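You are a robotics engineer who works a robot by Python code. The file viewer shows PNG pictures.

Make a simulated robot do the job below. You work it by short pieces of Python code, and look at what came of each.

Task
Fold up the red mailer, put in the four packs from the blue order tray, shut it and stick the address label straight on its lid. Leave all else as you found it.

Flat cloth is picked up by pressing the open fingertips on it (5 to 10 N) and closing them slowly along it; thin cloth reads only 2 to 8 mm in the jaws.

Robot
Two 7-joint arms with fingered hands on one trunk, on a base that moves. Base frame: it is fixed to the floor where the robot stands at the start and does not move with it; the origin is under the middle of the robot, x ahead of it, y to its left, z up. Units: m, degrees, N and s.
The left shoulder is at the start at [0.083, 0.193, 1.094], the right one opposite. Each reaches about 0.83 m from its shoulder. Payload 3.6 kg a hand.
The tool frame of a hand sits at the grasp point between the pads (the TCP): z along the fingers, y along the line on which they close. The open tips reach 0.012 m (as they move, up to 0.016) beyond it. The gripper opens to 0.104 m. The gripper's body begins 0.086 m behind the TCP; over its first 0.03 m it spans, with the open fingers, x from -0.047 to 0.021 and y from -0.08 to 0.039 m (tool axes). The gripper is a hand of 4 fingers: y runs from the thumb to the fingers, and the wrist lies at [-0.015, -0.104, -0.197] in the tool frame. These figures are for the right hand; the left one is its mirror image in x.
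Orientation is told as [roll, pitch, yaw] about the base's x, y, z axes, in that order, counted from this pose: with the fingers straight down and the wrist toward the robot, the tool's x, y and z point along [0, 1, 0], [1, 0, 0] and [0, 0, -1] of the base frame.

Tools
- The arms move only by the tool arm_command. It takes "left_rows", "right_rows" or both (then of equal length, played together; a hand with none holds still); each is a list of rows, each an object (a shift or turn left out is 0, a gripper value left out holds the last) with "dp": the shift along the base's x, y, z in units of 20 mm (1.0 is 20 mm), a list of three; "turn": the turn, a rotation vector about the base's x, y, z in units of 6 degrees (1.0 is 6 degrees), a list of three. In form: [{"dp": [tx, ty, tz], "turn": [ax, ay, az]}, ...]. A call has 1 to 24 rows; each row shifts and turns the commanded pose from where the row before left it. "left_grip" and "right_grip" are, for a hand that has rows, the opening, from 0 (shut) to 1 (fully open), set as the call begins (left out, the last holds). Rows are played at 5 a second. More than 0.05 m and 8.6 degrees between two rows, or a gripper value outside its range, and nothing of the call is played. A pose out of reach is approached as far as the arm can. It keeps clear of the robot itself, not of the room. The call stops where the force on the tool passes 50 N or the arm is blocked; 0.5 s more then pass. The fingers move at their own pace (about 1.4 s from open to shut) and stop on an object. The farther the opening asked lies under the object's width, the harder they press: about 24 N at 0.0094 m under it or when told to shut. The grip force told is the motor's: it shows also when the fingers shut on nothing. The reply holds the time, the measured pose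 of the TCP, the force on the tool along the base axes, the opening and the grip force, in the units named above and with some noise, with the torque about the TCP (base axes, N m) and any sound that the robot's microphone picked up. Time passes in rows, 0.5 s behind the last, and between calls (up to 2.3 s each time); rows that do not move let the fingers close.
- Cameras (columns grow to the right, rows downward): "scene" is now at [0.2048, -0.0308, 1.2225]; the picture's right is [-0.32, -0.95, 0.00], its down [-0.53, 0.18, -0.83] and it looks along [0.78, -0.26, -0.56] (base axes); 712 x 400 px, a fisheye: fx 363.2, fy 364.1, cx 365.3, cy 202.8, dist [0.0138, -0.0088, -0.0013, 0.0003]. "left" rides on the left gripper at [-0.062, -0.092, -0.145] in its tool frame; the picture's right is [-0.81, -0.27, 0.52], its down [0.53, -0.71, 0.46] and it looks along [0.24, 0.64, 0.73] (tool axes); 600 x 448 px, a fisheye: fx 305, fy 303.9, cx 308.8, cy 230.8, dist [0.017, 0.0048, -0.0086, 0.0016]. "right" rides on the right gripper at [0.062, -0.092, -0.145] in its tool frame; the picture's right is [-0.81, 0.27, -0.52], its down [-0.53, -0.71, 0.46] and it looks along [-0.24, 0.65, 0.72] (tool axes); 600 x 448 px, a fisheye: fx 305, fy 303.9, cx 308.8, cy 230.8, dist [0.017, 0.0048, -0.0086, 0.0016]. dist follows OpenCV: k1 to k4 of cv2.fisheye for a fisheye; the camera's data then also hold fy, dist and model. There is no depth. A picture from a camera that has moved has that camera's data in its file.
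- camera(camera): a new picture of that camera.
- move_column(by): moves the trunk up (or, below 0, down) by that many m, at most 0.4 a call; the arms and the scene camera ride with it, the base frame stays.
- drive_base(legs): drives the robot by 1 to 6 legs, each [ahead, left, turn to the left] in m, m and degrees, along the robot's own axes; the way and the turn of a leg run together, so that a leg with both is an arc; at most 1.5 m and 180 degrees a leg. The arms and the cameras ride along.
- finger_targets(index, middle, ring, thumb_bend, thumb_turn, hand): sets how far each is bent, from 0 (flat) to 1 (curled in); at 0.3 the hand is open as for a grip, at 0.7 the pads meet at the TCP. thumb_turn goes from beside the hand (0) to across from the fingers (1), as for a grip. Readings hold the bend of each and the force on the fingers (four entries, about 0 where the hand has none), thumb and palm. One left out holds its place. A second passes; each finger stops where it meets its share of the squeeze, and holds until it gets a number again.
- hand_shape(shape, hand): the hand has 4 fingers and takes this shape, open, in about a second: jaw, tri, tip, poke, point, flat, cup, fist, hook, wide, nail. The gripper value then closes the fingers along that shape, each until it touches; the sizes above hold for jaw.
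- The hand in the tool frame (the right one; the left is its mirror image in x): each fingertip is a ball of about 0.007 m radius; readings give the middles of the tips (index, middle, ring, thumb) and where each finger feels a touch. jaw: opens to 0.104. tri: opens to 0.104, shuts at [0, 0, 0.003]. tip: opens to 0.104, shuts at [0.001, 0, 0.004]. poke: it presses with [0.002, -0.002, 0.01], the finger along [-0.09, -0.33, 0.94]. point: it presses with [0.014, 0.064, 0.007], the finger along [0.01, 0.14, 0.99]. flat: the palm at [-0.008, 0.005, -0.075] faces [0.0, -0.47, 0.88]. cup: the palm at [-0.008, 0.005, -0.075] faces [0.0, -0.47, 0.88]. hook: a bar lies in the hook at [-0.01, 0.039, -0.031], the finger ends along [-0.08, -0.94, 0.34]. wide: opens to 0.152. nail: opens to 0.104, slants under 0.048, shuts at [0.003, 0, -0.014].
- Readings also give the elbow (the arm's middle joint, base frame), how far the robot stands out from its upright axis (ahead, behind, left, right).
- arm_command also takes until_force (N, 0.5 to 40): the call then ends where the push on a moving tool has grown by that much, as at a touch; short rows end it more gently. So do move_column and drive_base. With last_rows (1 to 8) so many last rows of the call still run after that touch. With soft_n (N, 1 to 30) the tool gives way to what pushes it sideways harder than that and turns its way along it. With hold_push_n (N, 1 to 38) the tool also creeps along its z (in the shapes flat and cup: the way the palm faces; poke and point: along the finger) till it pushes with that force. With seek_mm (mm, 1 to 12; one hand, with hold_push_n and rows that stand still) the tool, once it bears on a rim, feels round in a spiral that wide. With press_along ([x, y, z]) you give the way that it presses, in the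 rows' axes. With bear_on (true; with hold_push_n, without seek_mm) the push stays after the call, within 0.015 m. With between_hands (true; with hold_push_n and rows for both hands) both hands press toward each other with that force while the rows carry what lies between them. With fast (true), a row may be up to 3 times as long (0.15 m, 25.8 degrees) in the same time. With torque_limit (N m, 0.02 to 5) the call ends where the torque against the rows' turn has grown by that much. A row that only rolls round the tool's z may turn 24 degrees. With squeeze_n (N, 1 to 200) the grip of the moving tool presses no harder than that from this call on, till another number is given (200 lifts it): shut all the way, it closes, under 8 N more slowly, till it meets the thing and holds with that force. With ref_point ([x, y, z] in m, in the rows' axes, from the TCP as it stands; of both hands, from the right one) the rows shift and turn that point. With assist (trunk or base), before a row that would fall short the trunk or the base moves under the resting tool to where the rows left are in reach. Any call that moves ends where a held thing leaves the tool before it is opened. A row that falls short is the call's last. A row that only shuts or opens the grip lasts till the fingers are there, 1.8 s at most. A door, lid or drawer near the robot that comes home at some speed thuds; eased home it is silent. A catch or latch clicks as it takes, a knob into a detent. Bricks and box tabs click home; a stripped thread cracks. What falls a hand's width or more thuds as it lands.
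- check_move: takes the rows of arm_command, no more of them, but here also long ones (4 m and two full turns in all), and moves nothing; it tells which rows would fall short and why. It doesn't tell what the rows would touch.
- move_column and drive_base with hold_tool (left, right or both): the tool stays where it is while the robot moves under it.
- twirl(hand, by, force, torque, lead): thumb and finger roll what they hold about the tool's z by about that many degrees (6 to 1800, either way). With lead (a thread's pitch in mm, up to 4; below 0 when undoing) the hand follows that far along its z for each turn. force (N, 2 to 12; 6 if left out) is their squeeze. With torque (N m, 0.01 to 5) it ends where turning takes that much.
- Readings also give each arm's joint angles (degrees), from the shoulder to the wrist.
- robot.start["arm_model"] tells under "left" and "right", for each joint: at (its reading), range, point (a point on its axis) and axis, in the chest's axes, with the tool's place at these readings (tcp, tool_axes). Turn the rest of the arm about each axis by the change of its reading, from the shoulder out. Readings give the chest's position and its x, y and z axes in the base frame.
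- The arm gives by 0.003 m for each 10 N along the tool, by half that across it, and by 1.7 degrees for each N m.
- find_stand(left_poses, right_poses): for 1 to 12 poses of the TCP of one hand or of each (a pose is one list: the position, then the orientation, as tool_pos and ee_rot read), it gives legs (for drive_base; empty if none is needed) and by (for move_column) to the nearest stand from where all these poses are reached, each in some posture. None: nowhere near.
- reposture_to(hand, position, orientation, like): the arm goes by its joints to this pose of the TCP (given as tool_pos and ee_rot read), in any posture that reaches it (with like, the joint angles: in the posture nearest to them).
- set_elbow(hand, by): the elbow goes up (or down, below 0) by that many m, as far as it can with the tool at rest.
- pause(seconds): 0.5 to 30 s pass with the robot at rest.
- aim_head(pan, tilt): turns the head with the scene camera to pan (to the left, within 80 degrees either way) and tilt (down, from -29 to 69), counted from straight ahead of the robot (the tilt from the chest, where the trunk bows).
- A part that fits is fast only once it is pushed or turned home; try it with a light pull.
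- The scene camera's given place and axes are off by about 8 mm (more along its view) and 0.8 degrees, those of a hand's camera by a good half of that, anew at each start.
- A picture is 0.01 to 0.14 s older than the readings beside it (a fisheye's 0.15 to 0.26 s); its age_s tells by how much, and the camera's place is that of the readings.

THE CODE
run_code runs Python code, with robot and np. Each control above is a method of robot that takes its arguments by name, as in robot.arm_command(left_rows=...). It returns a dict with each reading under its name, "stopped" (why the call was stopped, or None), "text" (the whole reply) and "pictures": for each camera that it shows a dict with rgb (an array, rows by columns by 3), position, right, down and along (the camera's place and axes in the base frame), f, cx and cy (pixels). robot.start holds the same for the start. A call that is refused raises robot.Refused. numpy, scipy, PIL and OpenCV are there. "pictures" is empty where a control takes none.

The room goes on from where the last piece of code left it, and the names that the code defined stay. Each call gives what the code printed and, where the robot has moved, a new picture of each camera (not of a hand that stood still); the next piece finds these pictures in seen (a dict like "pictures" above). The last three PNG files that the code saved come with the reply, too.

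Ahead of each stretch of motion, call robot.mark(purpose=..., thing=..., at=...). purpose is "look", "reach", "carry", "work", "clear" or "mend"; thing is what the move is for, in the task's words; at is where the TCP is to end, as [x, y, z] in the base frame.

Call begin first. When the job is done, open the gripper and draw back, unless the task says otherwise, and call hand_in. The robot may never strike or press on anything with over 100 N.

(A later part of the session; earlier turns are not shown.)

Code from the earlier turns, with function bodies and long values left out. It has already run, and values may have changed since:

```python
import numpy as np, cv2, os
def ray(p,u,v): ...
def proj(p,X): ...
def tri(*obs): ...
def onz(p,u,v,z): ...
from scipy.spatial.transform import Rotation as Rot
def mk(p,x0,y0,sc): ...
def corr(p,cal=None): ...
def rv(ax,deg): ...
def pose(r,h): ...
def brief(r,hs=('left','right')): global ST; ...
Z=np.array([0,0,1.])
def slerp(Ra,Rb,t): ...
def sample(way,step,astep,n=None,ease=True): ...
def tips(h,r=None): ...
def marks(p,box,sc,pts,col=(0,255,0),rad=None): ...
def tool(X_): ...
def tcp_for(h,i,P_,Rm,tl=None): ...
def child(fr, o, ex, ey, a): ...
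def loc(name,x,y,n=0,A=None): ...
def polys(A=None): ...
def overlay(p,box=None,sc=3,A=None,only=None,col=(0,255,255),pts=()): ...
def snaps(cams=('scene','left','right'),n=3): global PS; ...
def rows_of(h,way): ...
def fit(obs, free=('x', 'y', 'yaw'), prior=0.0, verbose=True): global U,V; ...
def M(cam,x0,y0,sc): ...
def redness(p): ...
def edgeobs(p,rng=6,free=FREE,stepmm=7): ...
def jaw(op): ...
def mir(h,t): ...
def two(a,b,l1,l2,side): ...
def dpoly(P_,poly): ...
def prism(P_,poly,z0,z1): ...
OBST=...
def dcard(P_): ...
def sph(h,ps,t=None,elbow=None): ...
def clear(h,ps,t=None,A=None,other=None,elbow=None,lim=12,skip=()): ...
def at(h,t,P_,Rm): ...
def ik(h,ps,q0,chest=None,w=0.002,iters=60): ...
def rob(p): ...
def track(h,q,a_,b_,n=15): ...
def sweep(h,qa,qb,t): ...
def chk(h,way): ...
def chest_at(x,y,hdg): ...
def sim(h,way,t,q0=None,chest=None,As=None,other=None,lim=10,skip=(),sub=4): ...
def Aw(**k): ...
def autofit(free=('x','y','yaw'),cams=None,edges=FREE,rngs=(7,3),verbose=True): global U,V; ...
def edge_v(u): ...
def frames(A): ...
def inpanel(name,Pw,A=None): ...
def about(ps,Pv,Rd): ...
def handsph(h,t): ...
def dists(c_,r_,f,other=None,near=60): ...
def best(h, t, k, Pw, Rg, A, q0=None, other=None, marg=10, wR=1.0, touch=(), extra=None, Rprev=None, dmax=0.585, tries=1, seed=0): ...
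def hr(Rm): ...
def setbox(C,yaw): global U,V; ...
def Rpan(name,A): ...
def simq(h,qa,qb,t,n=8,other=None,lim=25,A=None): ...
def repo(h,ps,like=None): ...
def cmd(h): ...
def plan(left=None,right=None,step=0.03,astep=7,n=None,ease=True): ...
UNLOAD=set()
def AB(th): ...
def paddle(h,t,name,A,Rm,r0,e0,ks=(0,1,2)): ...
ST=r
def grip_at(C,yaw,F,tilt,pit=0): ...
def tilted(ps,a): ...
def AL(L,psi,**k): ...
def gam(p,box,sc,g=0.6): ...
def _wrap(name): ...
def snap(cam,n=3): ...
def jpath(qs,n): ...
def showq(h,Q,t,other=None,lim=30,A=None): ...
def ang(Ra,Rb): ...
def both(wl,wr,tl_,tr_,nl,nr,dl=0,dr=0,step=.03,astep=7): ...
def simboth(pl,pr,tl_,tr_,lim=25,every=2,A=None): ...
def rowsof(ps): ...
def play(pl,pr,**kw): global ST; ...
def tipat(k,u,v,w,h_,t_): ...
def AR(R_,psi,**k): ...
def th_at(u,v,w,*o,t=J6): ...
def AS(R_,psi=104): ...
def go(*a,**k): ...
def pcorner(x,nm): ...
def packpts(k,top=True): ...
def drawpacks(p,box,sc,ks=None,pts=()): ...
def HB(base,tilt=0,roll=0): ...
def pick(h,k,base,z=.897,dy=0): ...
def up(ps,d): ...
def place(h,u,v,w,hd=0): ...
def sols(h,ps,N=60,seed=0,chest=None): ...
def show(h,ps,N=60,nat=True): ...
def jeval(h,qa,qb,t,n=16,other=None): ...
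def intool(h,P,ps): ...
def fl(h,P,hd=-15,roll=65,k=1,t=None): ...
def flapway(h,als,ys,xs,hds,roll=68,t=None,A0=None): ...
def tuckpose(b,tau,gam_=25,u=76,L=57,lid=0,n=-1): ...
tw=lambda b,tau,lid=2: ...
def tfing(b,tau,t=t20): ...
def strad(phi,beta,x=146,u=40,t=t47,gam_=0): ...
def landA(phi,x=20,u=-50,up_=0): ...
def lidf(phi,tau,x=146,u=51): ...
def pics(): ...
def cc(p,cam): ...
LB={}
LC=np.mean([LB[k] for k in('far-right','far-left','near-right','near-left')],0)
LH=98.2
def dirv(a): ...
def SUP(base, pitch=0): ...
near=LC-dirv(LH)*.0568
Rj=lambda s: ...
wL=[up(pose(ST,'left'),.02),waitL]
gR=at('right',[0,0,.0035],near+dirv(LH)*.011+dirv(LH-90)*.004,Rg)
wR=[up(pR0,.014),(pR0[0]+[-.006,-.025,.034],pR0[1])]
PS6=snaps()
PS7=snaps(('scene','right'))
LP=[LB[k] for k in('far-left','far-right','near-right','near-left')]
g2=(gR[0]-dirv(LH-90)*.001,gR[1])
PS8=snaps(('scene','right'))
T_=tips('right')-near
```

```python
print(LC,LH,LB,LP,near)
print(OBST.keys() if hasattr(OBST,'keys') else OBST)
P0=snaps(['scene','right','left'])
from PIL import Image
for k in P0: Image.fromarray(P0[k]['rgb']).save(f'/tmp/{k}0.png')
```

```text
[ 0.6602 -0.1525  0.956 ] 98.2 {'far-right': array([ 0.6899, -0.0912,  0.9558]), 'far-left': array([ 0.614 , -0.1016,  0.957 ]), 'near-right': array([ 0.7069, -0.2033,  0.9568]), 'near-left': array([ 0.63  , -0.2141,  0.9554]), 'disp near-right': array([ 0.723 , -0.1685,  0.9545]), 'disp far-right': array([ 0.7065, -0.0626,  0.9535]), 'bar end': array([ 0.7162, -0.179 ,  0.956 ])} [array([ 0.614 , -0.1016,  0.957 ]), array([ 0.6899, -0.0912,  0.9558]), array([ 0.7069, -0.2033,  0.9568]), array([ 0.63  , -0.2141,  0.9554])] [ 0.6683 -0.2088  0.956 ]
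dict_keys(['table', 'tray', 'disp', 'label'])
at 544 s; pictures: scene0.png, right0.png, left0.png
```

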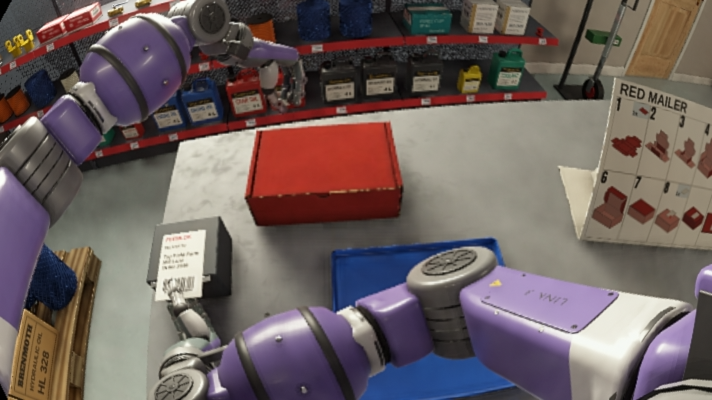

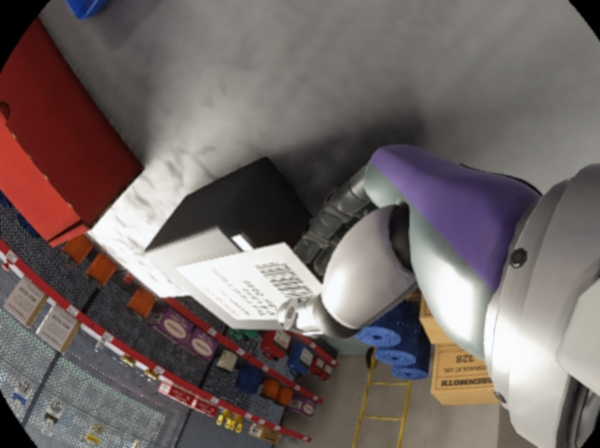

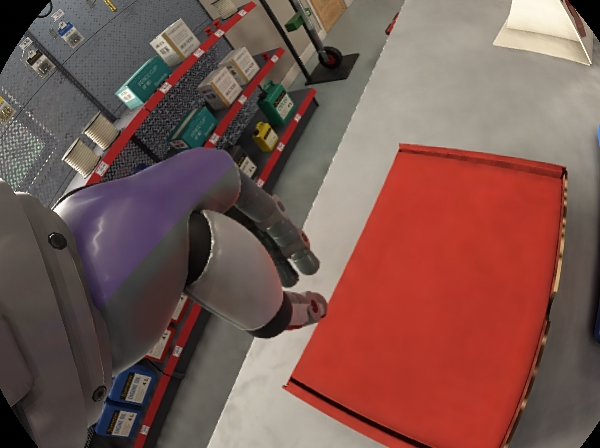

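```python
brief(ST)
print(tips('right'))
print(ST['right_fingertips'])
gam(P0['scene'],(130,190,260,360),5,0.8).save('/tmp/a.png')
gam(P0['right'],(140,140,420,380),3,0.8).save('/tmp/b.png')
gam(P0['scene'],(560,70,712,260),5,0.8).save('/tmp/c.png')
```

```text
t 543.9 stopped None
left [0.8132, 0.1131, 1.0321] [-5.8, -0.1, 51.1] F [0.5, 0.1, 0.8] T [0.02, -0.01, 0.0] w 0.0136 0.0 jaw ff [0.0, 0.0, 0.0, 0.1, 0.1, 0.1]
   q [86.4, 23.3, -70.5, 61.4, 83.4, -58.2, -11.4] elbow [0.6042, -0.2111, 1.2178]
right [0.6708, -0.1998, 0.9549] [123.7, 89.9, 66.8] F [0.2, -0.3, 0.2] T [-0.02, -0.03, -0.01] w 0.0261 0.1 jaw ff [0.0, 0.1, 0.1, 0.0, 0.0, 0.1]
   q [54.3, -6.7, -102.9, 101.4, -10.8, -88.7, -97.1] elbow [1.0295, -0.2561, 1.058]
  >> right joints allow a turn about the tool's z of: [100.0, -40.0]
  >> stops so far: 1
[[ 0.6739 -0.1928  0.934 ]
 [ 0.6597 -0.2026  0.9336]
 [ 0.6477 -0.2146  0.9338]
 [ 0.6689 -0.1964  0.9773]]
[[0.0064, 0.0209, 0.0042], [-0.0108, 0.0213, 0.0037], [-0.0275, 0.0211, 0.0002], [0.0003, -0.0224, 0.0039]]
at 544 s; pictures: a.png, b.png, c.png
```

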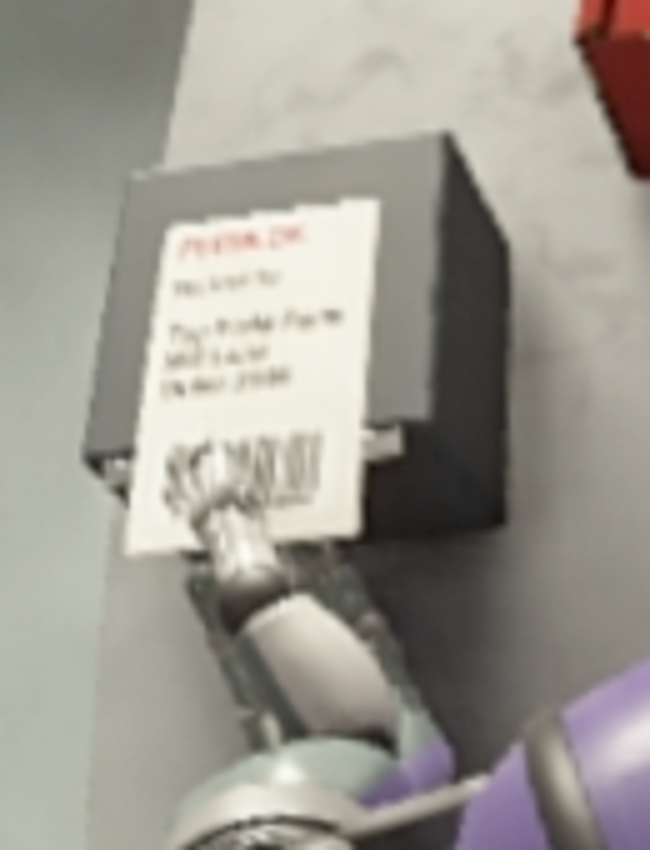

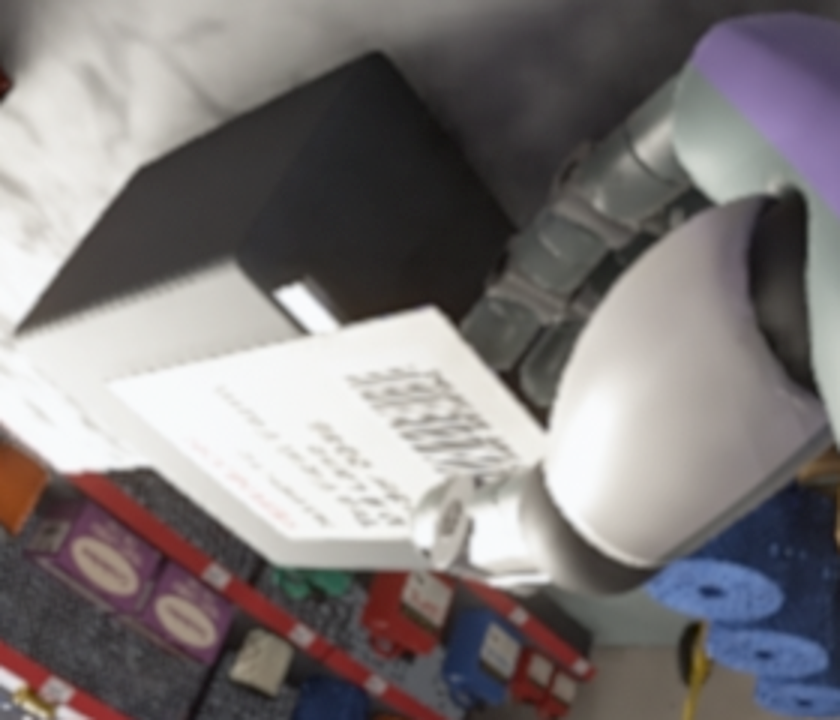

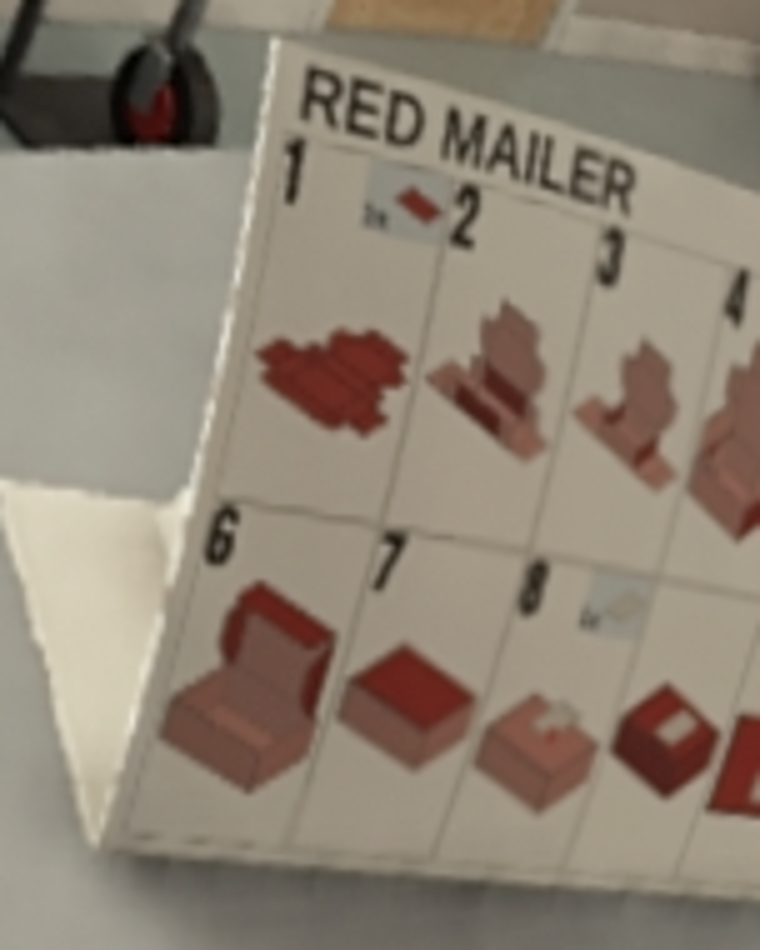

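```python
robot.mark(purpose='reach',thing='address label',at=[0.6708,-0.1998,0.9549])
r=robot.arm_command(right_rows=[{'dp':[0,0,0]}]*2,right_grip=0)
brief(r,['right'])
print(tips('right'));print(r['right_fingertips'])
P1=snaps(['scene','right'])
gam(P1['scene'],(130,190,260,360),5,0.8).save('/tmp/a.png')
gam(P1['right'],(140,140,420,380),3,0.8).save('/tmp/b.png')
```

```text
t 545.6 stopped None
right [0.6709, -0.2003, 0.9549] [127.6, 89.7, 70.7] F [0.6, -0.1, 0.3] T [0.03, -0.03, -0.03] w 0.0 24.0 jaw ff [13.4, 4.0, 3.0, 0.0, 21.8, 0.1]
   q [54.4, -6.7, -103.0, 101.4, -10.8, -88.8, -97.1] elbow [1.0324, -0.2572, 1.056]
  >> right_touch: [[0.0063, -0.0016, 0.0041], [-0.0103, -0.0024, 0.0013], [-0.026, -0.0024, 0.0027], [0.0016, -0.0024, 0.003]]
  >> right joints allow a turn about the tool's z of: [100.0, -40.0]
  >> stops so far: 1
[[ 0.6744 -0.1928  0.9518]
 [ 0.6612 -0.2032  0.9521]
 [ 0.6479 -0.2153  0.9534]
 [ 0.6706 -0.1982  0.9612]]
[[0.007, 0.0031, 0.0044], [-0.0097, 0.0028, 0.0028], [-0.0274, 0.0014, 0.0], [0.0009, -0.0063, 0.002]]
at 546 s; pictures: scene, right, a.png, b.png
```

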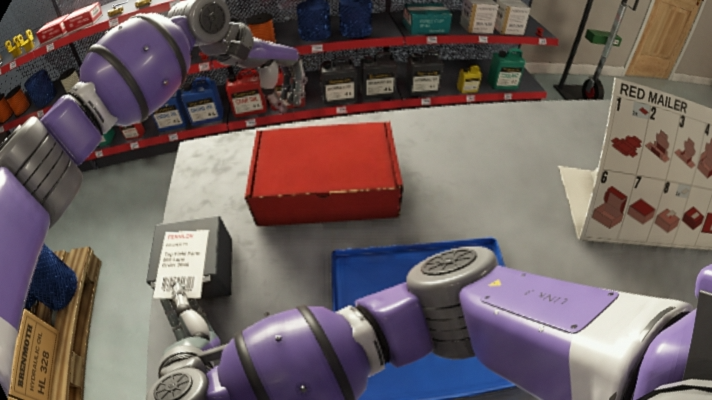

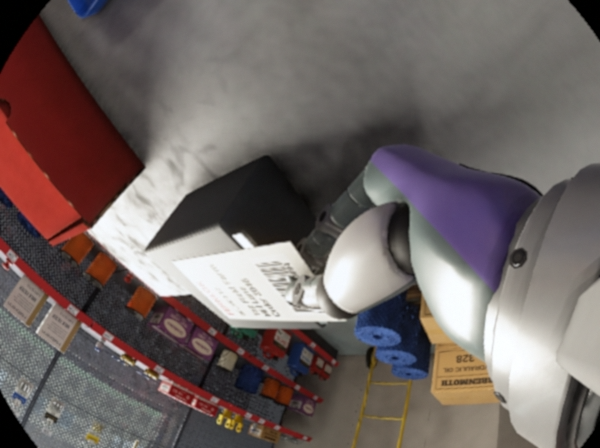

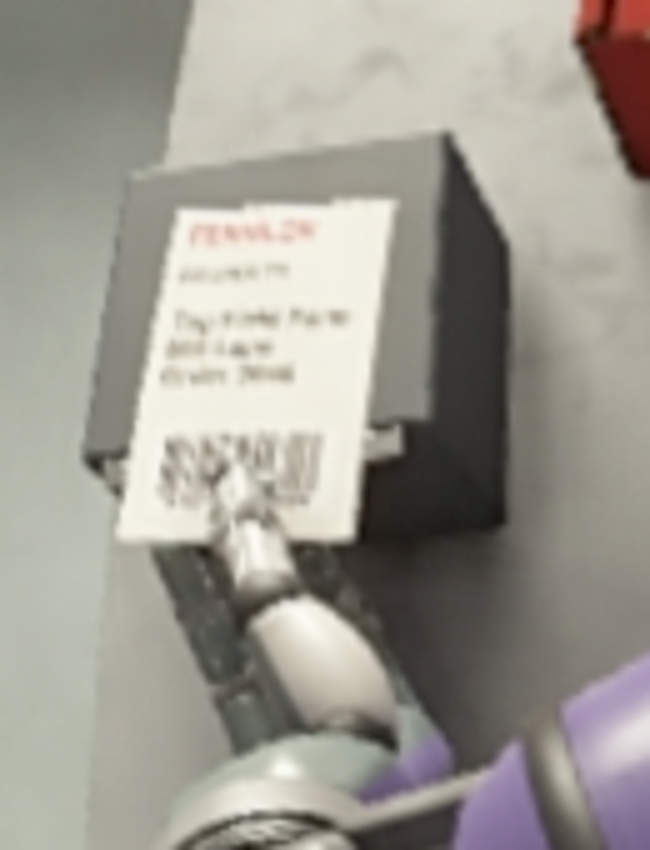

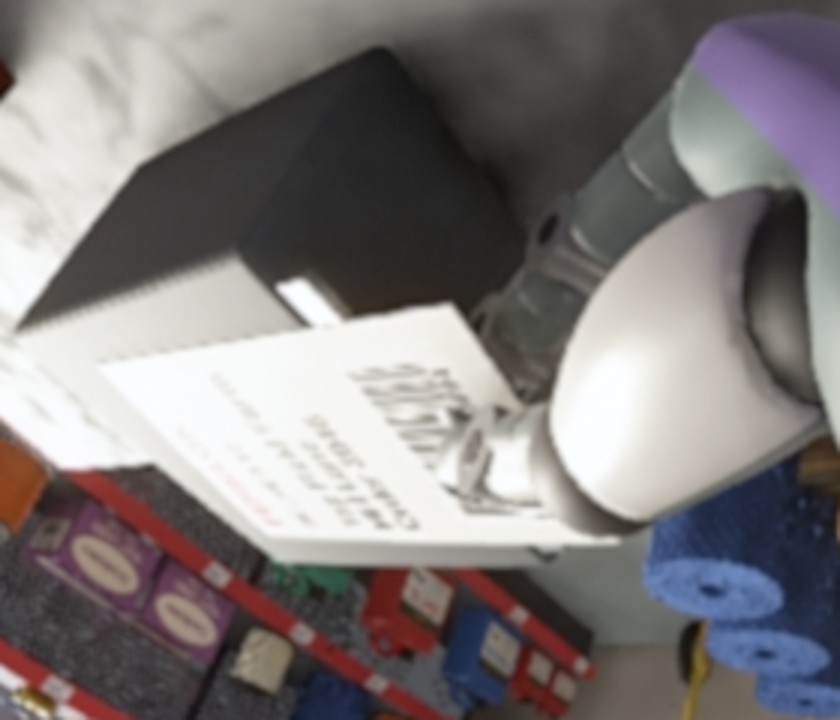

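```python
def S_(x,y):return (130+x/5-.5,190+y/5-.5)
def R_(x,y):return (140+x/3-.5,140+y/3-.5)
sc_={'fl':S_(178,209),'fr':S_(398,199),'nr':S_(358,540),'nl':S_(116,541)}
rc_={'fl':R_(280,560),'fr':R_(97,364),'nr':R_(448,302),'nl':R_(622,543)}
for k in sc_:
    print(k,tri((corr(P1['scene']),*sc_[k]),(corr(P1['right']),*rc_[k])),onz(corr(P1['scene']),*sc_[k],0.957))
```

```text
fl (array([ 0.6171, -0.1041,  0.965 ]), [0.0064, 0.0064]) [ 0.6163 -0.0947  0.957 ]
fr (array([ 0.6895, -0.0876,  0.9506]), [0.0038, 0.0038]) [ 0.6967 -0.0911  0.957 ]
nr (array([ 0.7048, -0.2082,  0.9562]), [0.0036, 0.0036]) [ 0.7079 -0.206   0.957 ]
nl (array([ 0.6296, -0.2159,  0.9615]), [0.0029, 0.0029]) [ 0.6272 -0.2112  0.957 ]
at 546 s; pictures: none, as the robot has not moved
```

```python
p0,R0_=pose(ST,'right')
Rl=SUP(LH+25,0)
ax=np.cross(Z,dirv(LH))  # left of label axis; positive rotation => far end goes down
Rp=rv(ax,9)@R0_
w1=(p0+np.array([0,0,0.032])+dirv(LH)*0.001,Rp)
print(chk('right',[w1]))
print(Rp@(R0_.T@(dirv(LH)*0.1)))
robot.mark(purpose='carry',thing='address label',at=list(w1[0]))
r=go(right=[w1],n=5,until_force=5)
P2=snaps(['scene','right'])
gam(P2['scene'],(120,180,260,360),5,0.8).save('/tmp/a.png')
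gam(P2['right'],(140,140,420,380),3,1.3).save('/tmp/b.png')
```

```text
every row is in reach
[-0.0141  0.0978 -0.0156]
t 546.7 stopped stopped in row 3 (right hand): the force on the tool changed by as much as was asked; the commanded pose now lies on the row's line, as far along as the tool got
right [0.6697, -0.2001, 0.9577] [-23.2, 87.2, -79.7] F [-0.8, -1.4, -2.3] T [-0.06, -0.06, 0.0] w 0.0 23.8 jaw ff [17.1, 5.4, 3.5, 0.1, 21.7, 0.0]
   q [52.3, -5.9, -99.1, 102.9, -9.0, -88.4, -101.1] elbow [1.0384, -0.2614, 1.0542]
  >> right_touch: [[0.0076, 0.0023, 0.006], [-0.0114, -0.0005, 0.0032], [-0.0251, -0.0034, 0.0043], [0.0013, -0.0005, 0.0026]]
  >> right joints allow a turn about the tool's z of: [110.0, -50.0]
  >> stops so far: 1
  >> stopped in row 3 (right hand): the force on the tool changed by as much as was asked; the commanded pose now lies on the row's line, as far along as the tool got
at 547 s; pictures: scene, right, a.png, b.png
```

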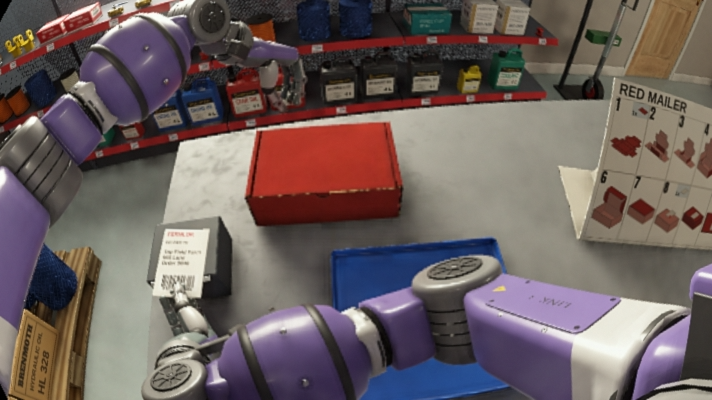

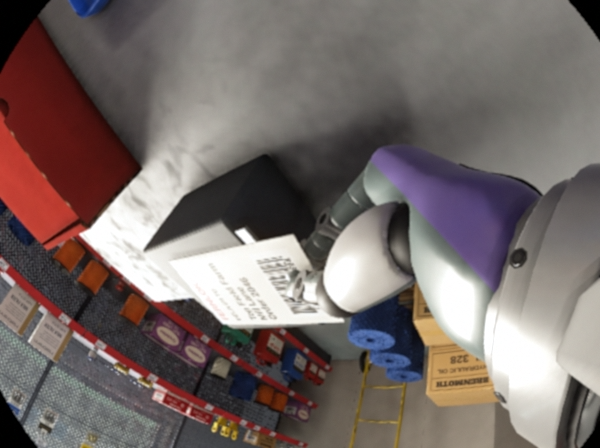

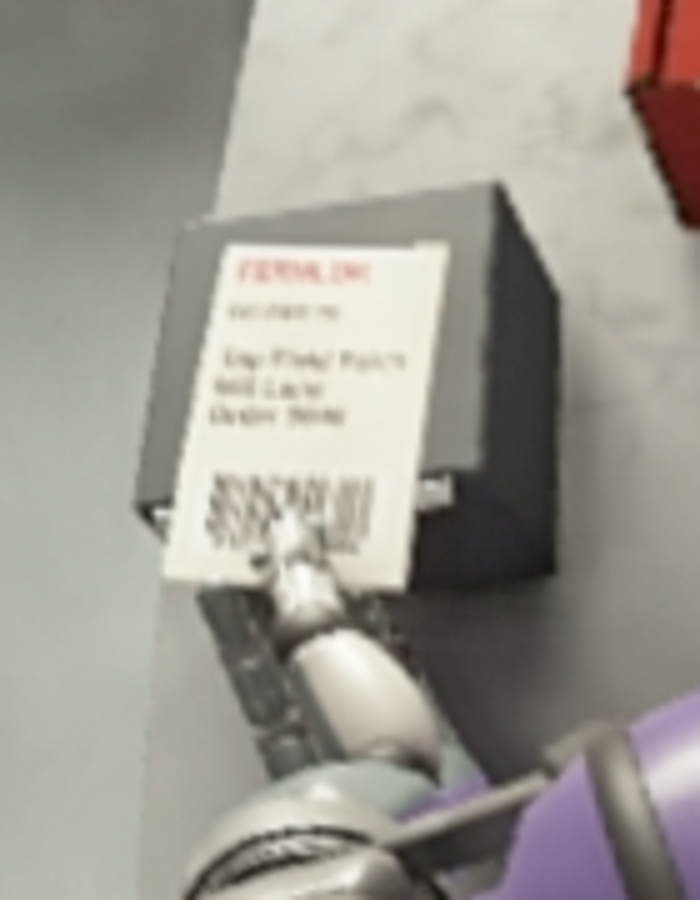

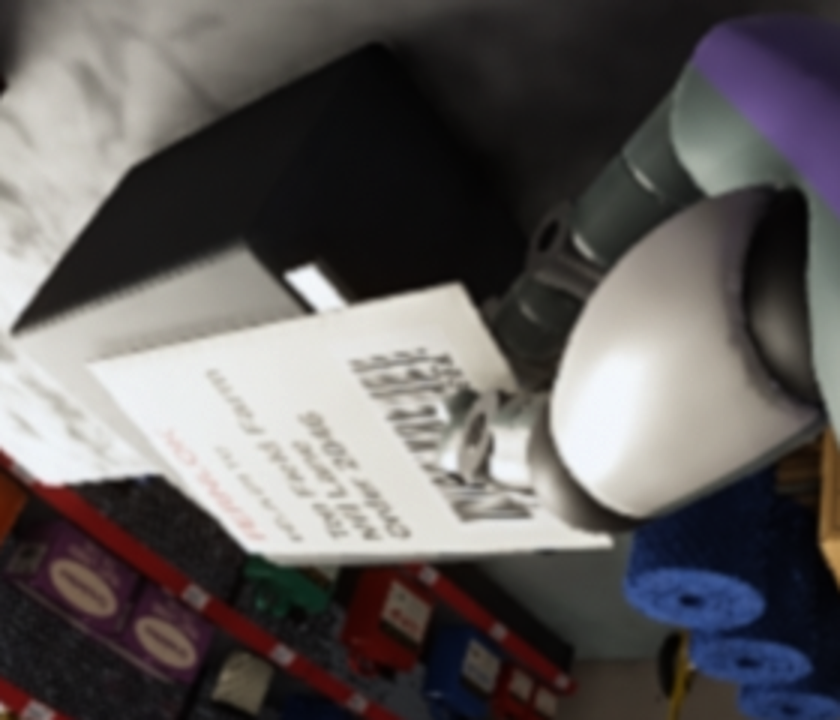

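```python
p1,R1_=pose(ST,'right')
w1=(p1+np.array([0,0,0.016])-dirv(LH)*0.022,rv(ax,4)@R1_)
print(chk('right',[w1]))
robot.mark(purpose='work',thing='address label',at=list(w1[0]))
r=go(right=[w1],n=5,ease=False,until_force=7)
print(r['right_fingertips'])
P3=snaps(['scene','right'])
gam(P3['scene'],(120,180,260,360),5,0.8).save('/tmp/a.png')
gam(P3['right'],(140,140,420,380),3,1.3).save('/tmp/b.png')
```

```text
every row is in reach
t 548.3 stopped None
right [0.6736, -0.2213, 0.9743] [-26.6, 82.8, -83.0] F [-1.0, -0.8, 0.2] T [0.0, -0.02, -0.02] w 0.0 24.5 jaw ff [14.5, 9.9, 0.0, 0.0, 24.2, 0.0]
   q [45.7, -6.5, -93.0, 107.7, -9.6, -92.8, -108.5] elbow [1.0336, -0.2872, 1.0345]
  >> right_touch: [[0.0051, -0.001, 0.0031], [-0.0137, 0.0029, 0.0045], -, [-0.0022, -0.0002, 0.0034]]
  >> right joints allow a turn about the tool's z of: [110.0, -60.0]
  >> stops so far: 1
[[0.006, 0.0019, 0.0042], [-0.0129, 0.0059, 0.0037], [-0.0276, -0.0017, -0.0013], [-0.0028, -0.0054, 0.0018]]
at 548 s; pictures: scene, right, a.png, b.png
```

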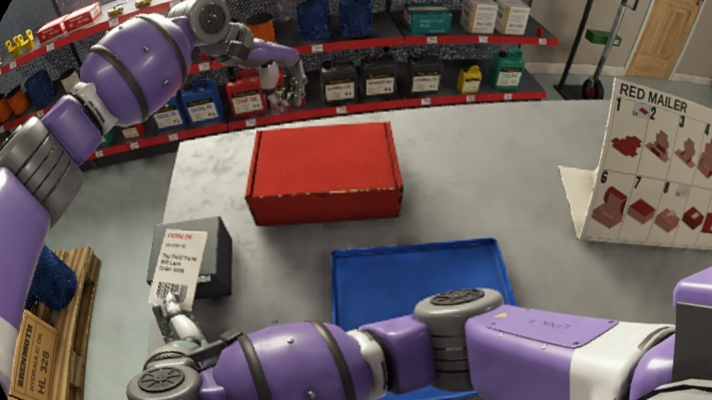

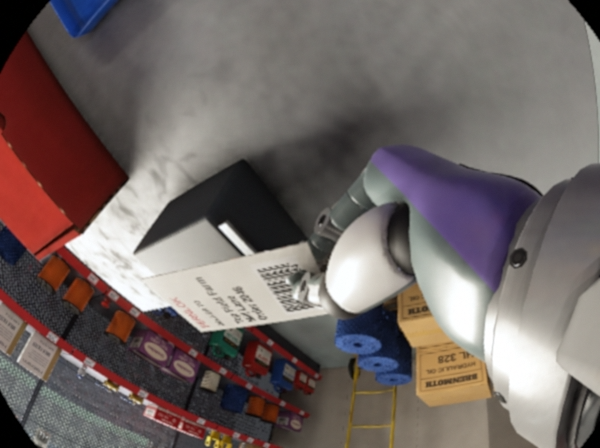

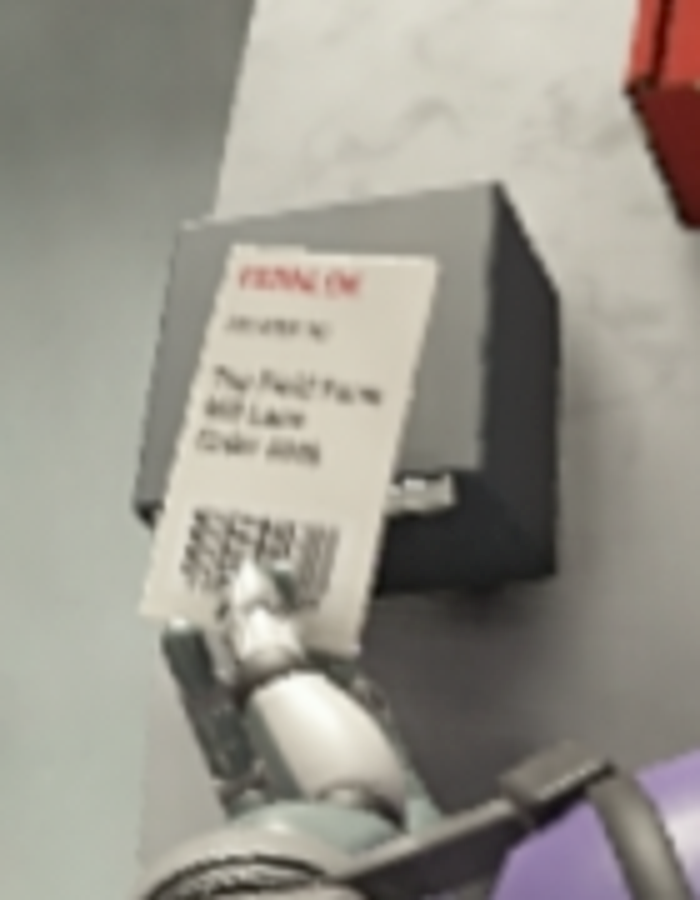

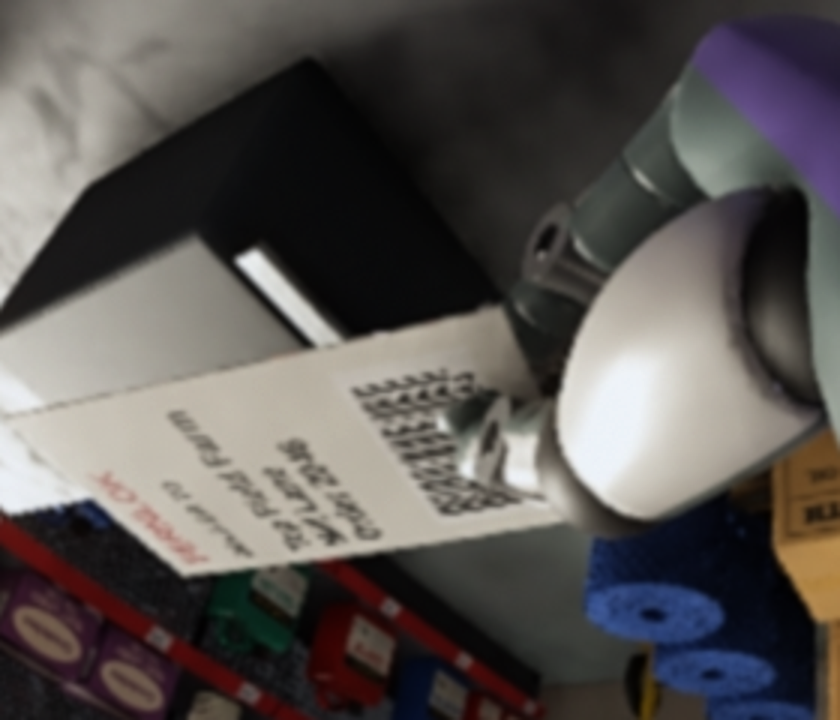

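```python
P3=snaps(['scene','right'],5)
gam(P3['scene'],(135,215,225,320),9,1.0).save('/tmp/a.png')
gam(P3['right'],(120,220,360,350),5,1.6).save('/tmp/b.png')
r=robot.pause(seconds=0.5) if False else None
print(ST['right_touch'] if 'right_touch' in ST else None)
```

```text
[[0.0051, -0.001, 0.0031], [-0.0137, 0.0029, 0.0045], None, [-0.0022, -0.0002, 0.0034]]
at 548 s; pictures: a.png, b.png
```

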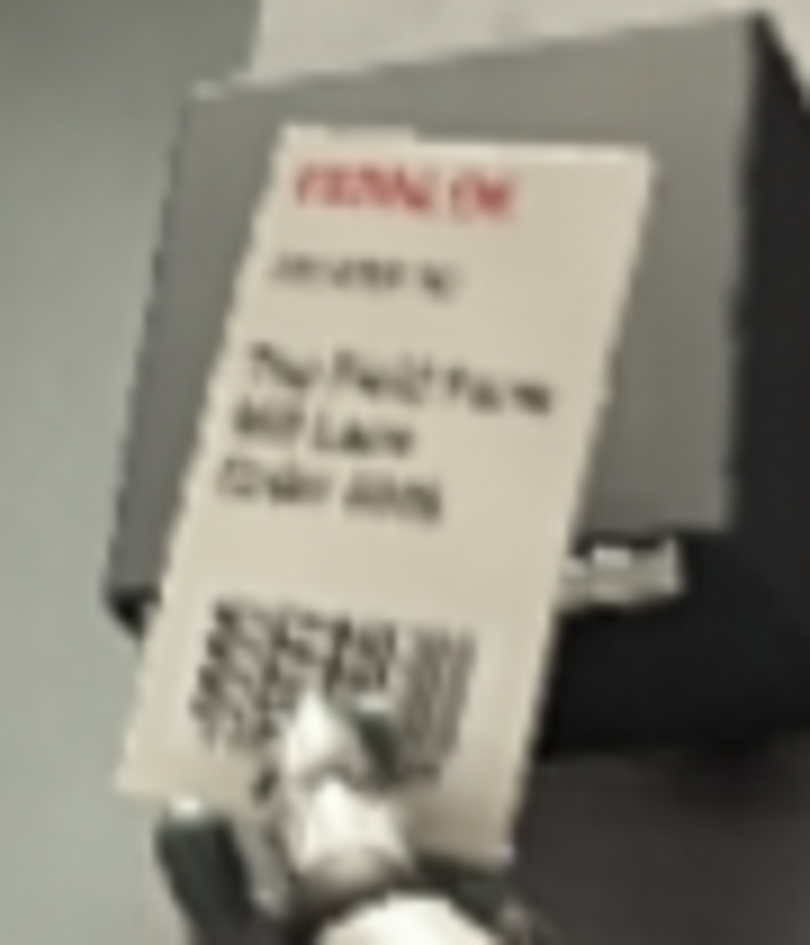

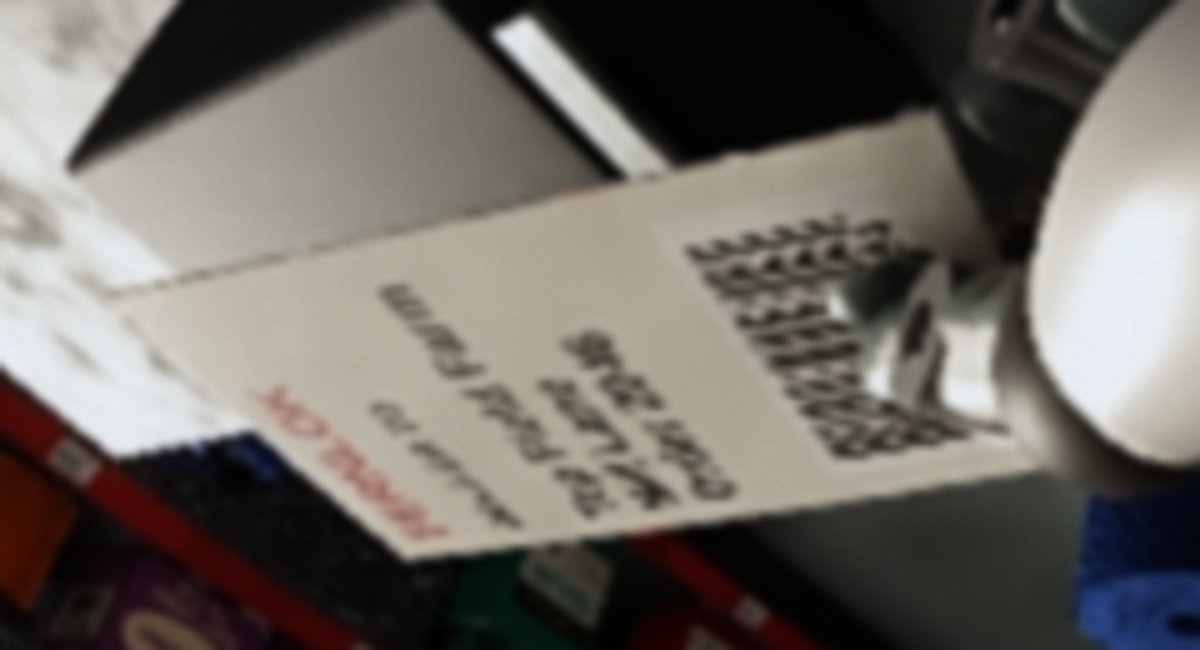

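```python
from scipy.optimize import least_squares
LW,LL=0.077,0.1135
LCN={'fl':[-.5,.5],'fr':[.5,.5],'nr':[.5,-.5],'nl':[-.5,-.5]}
def lcorners(c,Rm):return {k:c+Rm@np.array([v[0]*LW,v[1]*LL,0]) for k,v in LCN.items()}
def Rlab(h):return np.stack([dirv(h-90),dirv(h),Z],1)
def fitlab(obs,c0,Rm0,off=None):
    off=off or {}
    def res(x):
        Cn=lcorners(c0+x[:3],Rot.from_rotvec(x[3:]).as_matrix()@Rm0);o=[]
        for k,(p,u,v) in obs:o+=list(proj(corr(p),Cn[k])+np.array(off.get(p['cam'],(0,0)))-(u,v))
        return o
    s=least_squares(res,np.zeros(6));c=c0+s.x[:3];Rm=Rot.from_rotvec(s.x[3:]).as_matrix()@Rm0
    print('c',c.round(4),'head %.1f pitchup %.1f rightup %.1f'%(np.degrees(np.arctan2(Rm[1,1],Rm[0,1])),np.degrees(np.arcsin(Rm[2,1])),np.degrees(np.arcsin(Rm[2,0]))),'res',np.round(s.fun,1))
    return c,Rm
# offsets from the resting label (known pose)
s0=mk(P0['scene'],130,190,5);r0=mk(P0['right'],140,140,3)
obs0=[('fl',s0(169,223)),('fr',s0(381,197)),('nr',s0(361,534)),('nl',s0(123,554)),('fl',r0(286,567)),('fr',r0(108,381)),('nr',r0(433,306))]
Cn=lcorners(LC,Rlab(LH))
for k,(p,u,v) in obs0:print(k,p['cam'],(np.array([u,v])-proj(corr(p),Cn[k])).round(1))
OFF={cam:np.mean([np.array([u,v])-proj(corr(p),Cn[k]) for k,(p,u,v) in obs0 if p['cam']==cam],0) for cam in('scene','right')}
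print(OFF)
fitlab(obs0,LC,Rlab(LH),OFF)
s3=mk(P3['scene'],135,215,9);r3=mk(P3['right'],120,220,5)
obs3=[('fl',s3(284,122)),('fr',s3(657,150)),('nr',s3(510,868)),('nl',s3(113,790)),('fl',r3(408,562)),('fr',r3(105,296)),('nr',r3(933,108))]
c3,R3=fitlab(obs3,LC,Rlab(LH),OFF)
fitlab(obs3[:4],c3,R3,OFF)
p,Rm=pose(ST,'right')
print('in tool',(Rm.T@(c3-p)).round(4),(Rm.T@R3).round(3))
print('tips in label',((tips('right')-c3)@R3*1e3).round(1))
print(lcorners(c3,R3))
```

```text
fl scene [ 0.3 -1.2]
fr scene [ 0.1 -0.6]
nr scene [1.  0.4]
nl scene [-0.   0.4]
fl right [ 4.1 12.9]
fr right [8.3 4.9]
nr right [10.2  6.5]
{'scene': array([ 0.3525, -0.2358]), 'right': array([7.534 , 8.1033])}
c [ 0.6615 -0.1539  0.9584] head 97.8 pitchup -0.1 rightup -4.5 res [-0.6 -0.4  1.1  1.5 -0.2  0.6 -1.  -1.4  0.7 -0.7 -0.5  1.1 -0.2 -0.6]
c [ 0.6708 -0.1712  0.9759] head 81.8 pitchup 12.9 rightup 4.3 res [ 2.3  1.   1.9  2.6  0.1  0.7  2.4 -0.6 -0.4  1.8  1.9  1.  -1.1  0.8]
c [ 0.6748 -0.1757  0.9877] head 83.7 pitchup 11.7 rightup 4.3 res [-0.4 -0.   0.4  0.  -0.4 -0.1  0.3  0.1]
in tool [ 0.0251 -0.0079  0.0428] [[ 0.729  0.633 -0.259]
 [-0.039 -0.34  -0.94 ]
 [-0.683  0.695 -0.223]]
tips in label [[ 12.  -42.3   4.4]
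 [ -1.6 -55.9   5.6]
 [ -8.6 -66.1  17.7]
 [  7.5 -47.   14. ]]
{'fl': array([ 0.6408, -0.1103,  0.9857]), 'fr': array([ 0.7166, -0.1225,  0.9915]), 'nr': array([ 0.7008, -0.232 ,  0.9661]), 'nl': array([ 0.625 , -0.2198,  0.9604])}
at 548 s; pictures: none, as the robot has not moved
```

```python
p,Rm=pose(ST,'right')
T=[p+Rm@np.array(t) for t in ST['right_touch'] if t is not None]
for cam,box,sc in (('scene',(135,215,225,320),9),('right',(120,220,360,350),5)):
    pc=corr(P3[cam])
    print(cam,[((proj(pc,t)+.5-box[:2])*sc).round() for t in T],[((proj(pc,t)+.5-box[:2])*sc).round() for t in tips('right')])
# homography of the scene picture to label coordinates
import cv2
def und(p,u,v):
    o,d=ray(p,u,v);return [d@p['right']/(d@p['along']),d@p['down']/(d@p['along'])]
src=np.float32([und(*o[1]) for o in obs3[:4]]);dst=np.float32([[LCN[k][0]*77,LCN[k][1]*113.5] for k,_ in obs3[:4]])
H=cv2.getPerspectiveTransform(src,dst)
for nm,xy in (('index spot',(370,725)),('dark spot',(265,785)),('ring tip',(185,812))):
    print(nm,cv2.perspectiveTransform(np.float32([[und(*s3(*xy))]]),H).round(1))
gam(P3['scene'],(140,280,210,325),14,0.8).save('/tmp/a.png')
gam(P3['right'],(270,235,360,335),10,1.0).save('/tmp/b.png')
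```

```text
scene [array([365., 747.]), array([271., 806.]), array([327., 769.])] [array([376., 749.]), array([285., 818.]), array([193., 858.]), array([312., 761.])]
right [array([841., 290.]), array([971., 342.]), array([892., 315.])] [array([838., 270.]), array([976., 318.]), array([1077.,  411.]), array([890., 349.])]
index spot [[[  8.7 -39.7]]]
dark spot [[[ -8.8 -51.4]]]
ring tip [[[-23.2 -57.8]]]
at 548 s; pictures: a.png, b.png
```

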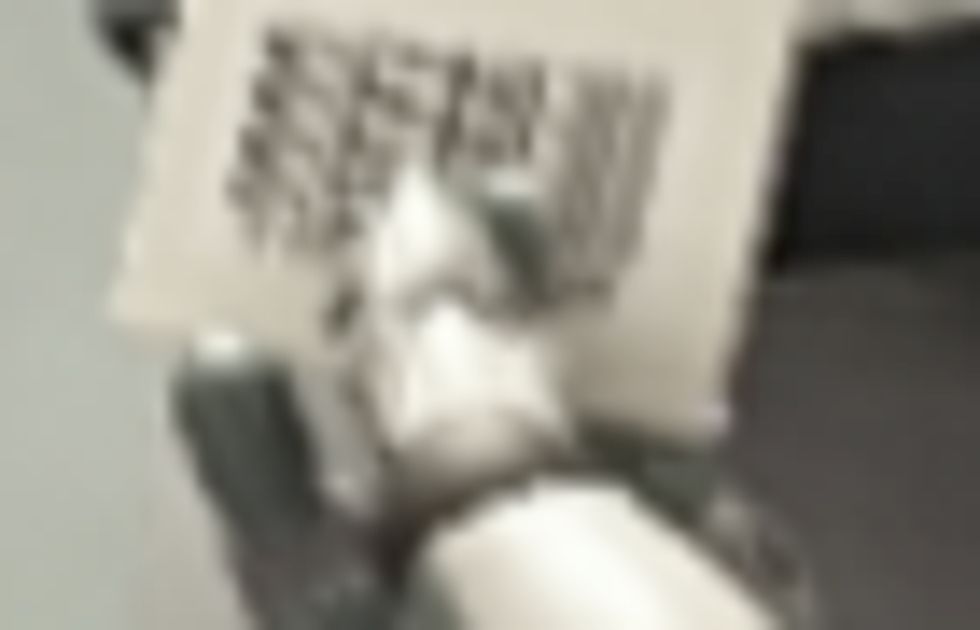

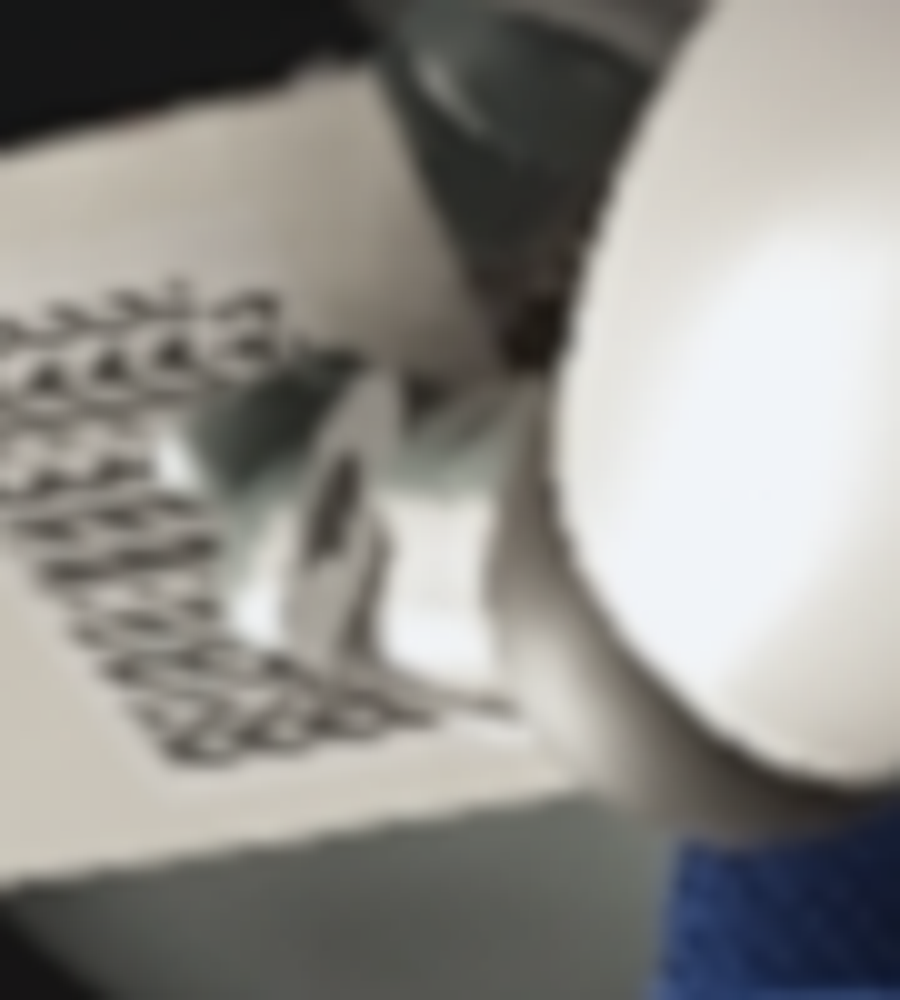

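```python
OBST.pop('label',None)
p,Rm=pose(ST,'right')
w1=(p+np.array([0.008,0.030,0.030]),rv(Z,3)@rv(ax,7)@Rm)
tR=np.array(ST['right_fingertips'])
print(chk('right',[w1]));sim('right',[w1],tR,lim=25)
robot.mark(purpose='carry',thing='address label',at=list(w1[0]))
r=go(right=[w1],n=5,squeeze_n=9)
print(r['right_fingertips'])
P4=snaps(['scene','right'],5)
gam(P4['scene'],(125,185,235,305),8,1.0).save('/tmp/a.png')
gam(P4['right'],(120,210,360,360),5,1.4).save('/tmp/b.png')
```

```text
every row is in reach
0 [  50   -4  -83  113    5  -94 -116] err 0 d 0.382 [ 1.04 -0.26  1.05] {}
t 549.8 stopped None
right [0.683, -0.1919, 1.0046] [-25.7, 75.8, -79.6] F [0.5, -0.5, 0.6] T [0.01, 0.01, -0.03] w 0.0 9.0 jaw ff [8.1, 3.0, 0.1, 0.0, 11.1, 0.0]
   q [53.9, -4.1, -85.6, 112.7, 7.7, -94.3, -111.0] elbow [1.044, -0.2493, 1.0588]
  >> right_touch: [[0.0063, -0.0034, 0.0029], [-0.0117, -0.0003, 0.0043], -, [0.0014, -0.0028, 0.0029]]
  >> right joints allow a turn about the tool's z of: [150.0, -50.0]
  >> stops so far: 1
[[0.0071, 0.001, 0.0039], [-0.0109, 0.0052, 0.0041], [-0.0264, -0.0008, -0.0009], [0.0002, -0.0083, 0.0028]]
at 550 s; pictures: scene, right, a.png, b.png
```

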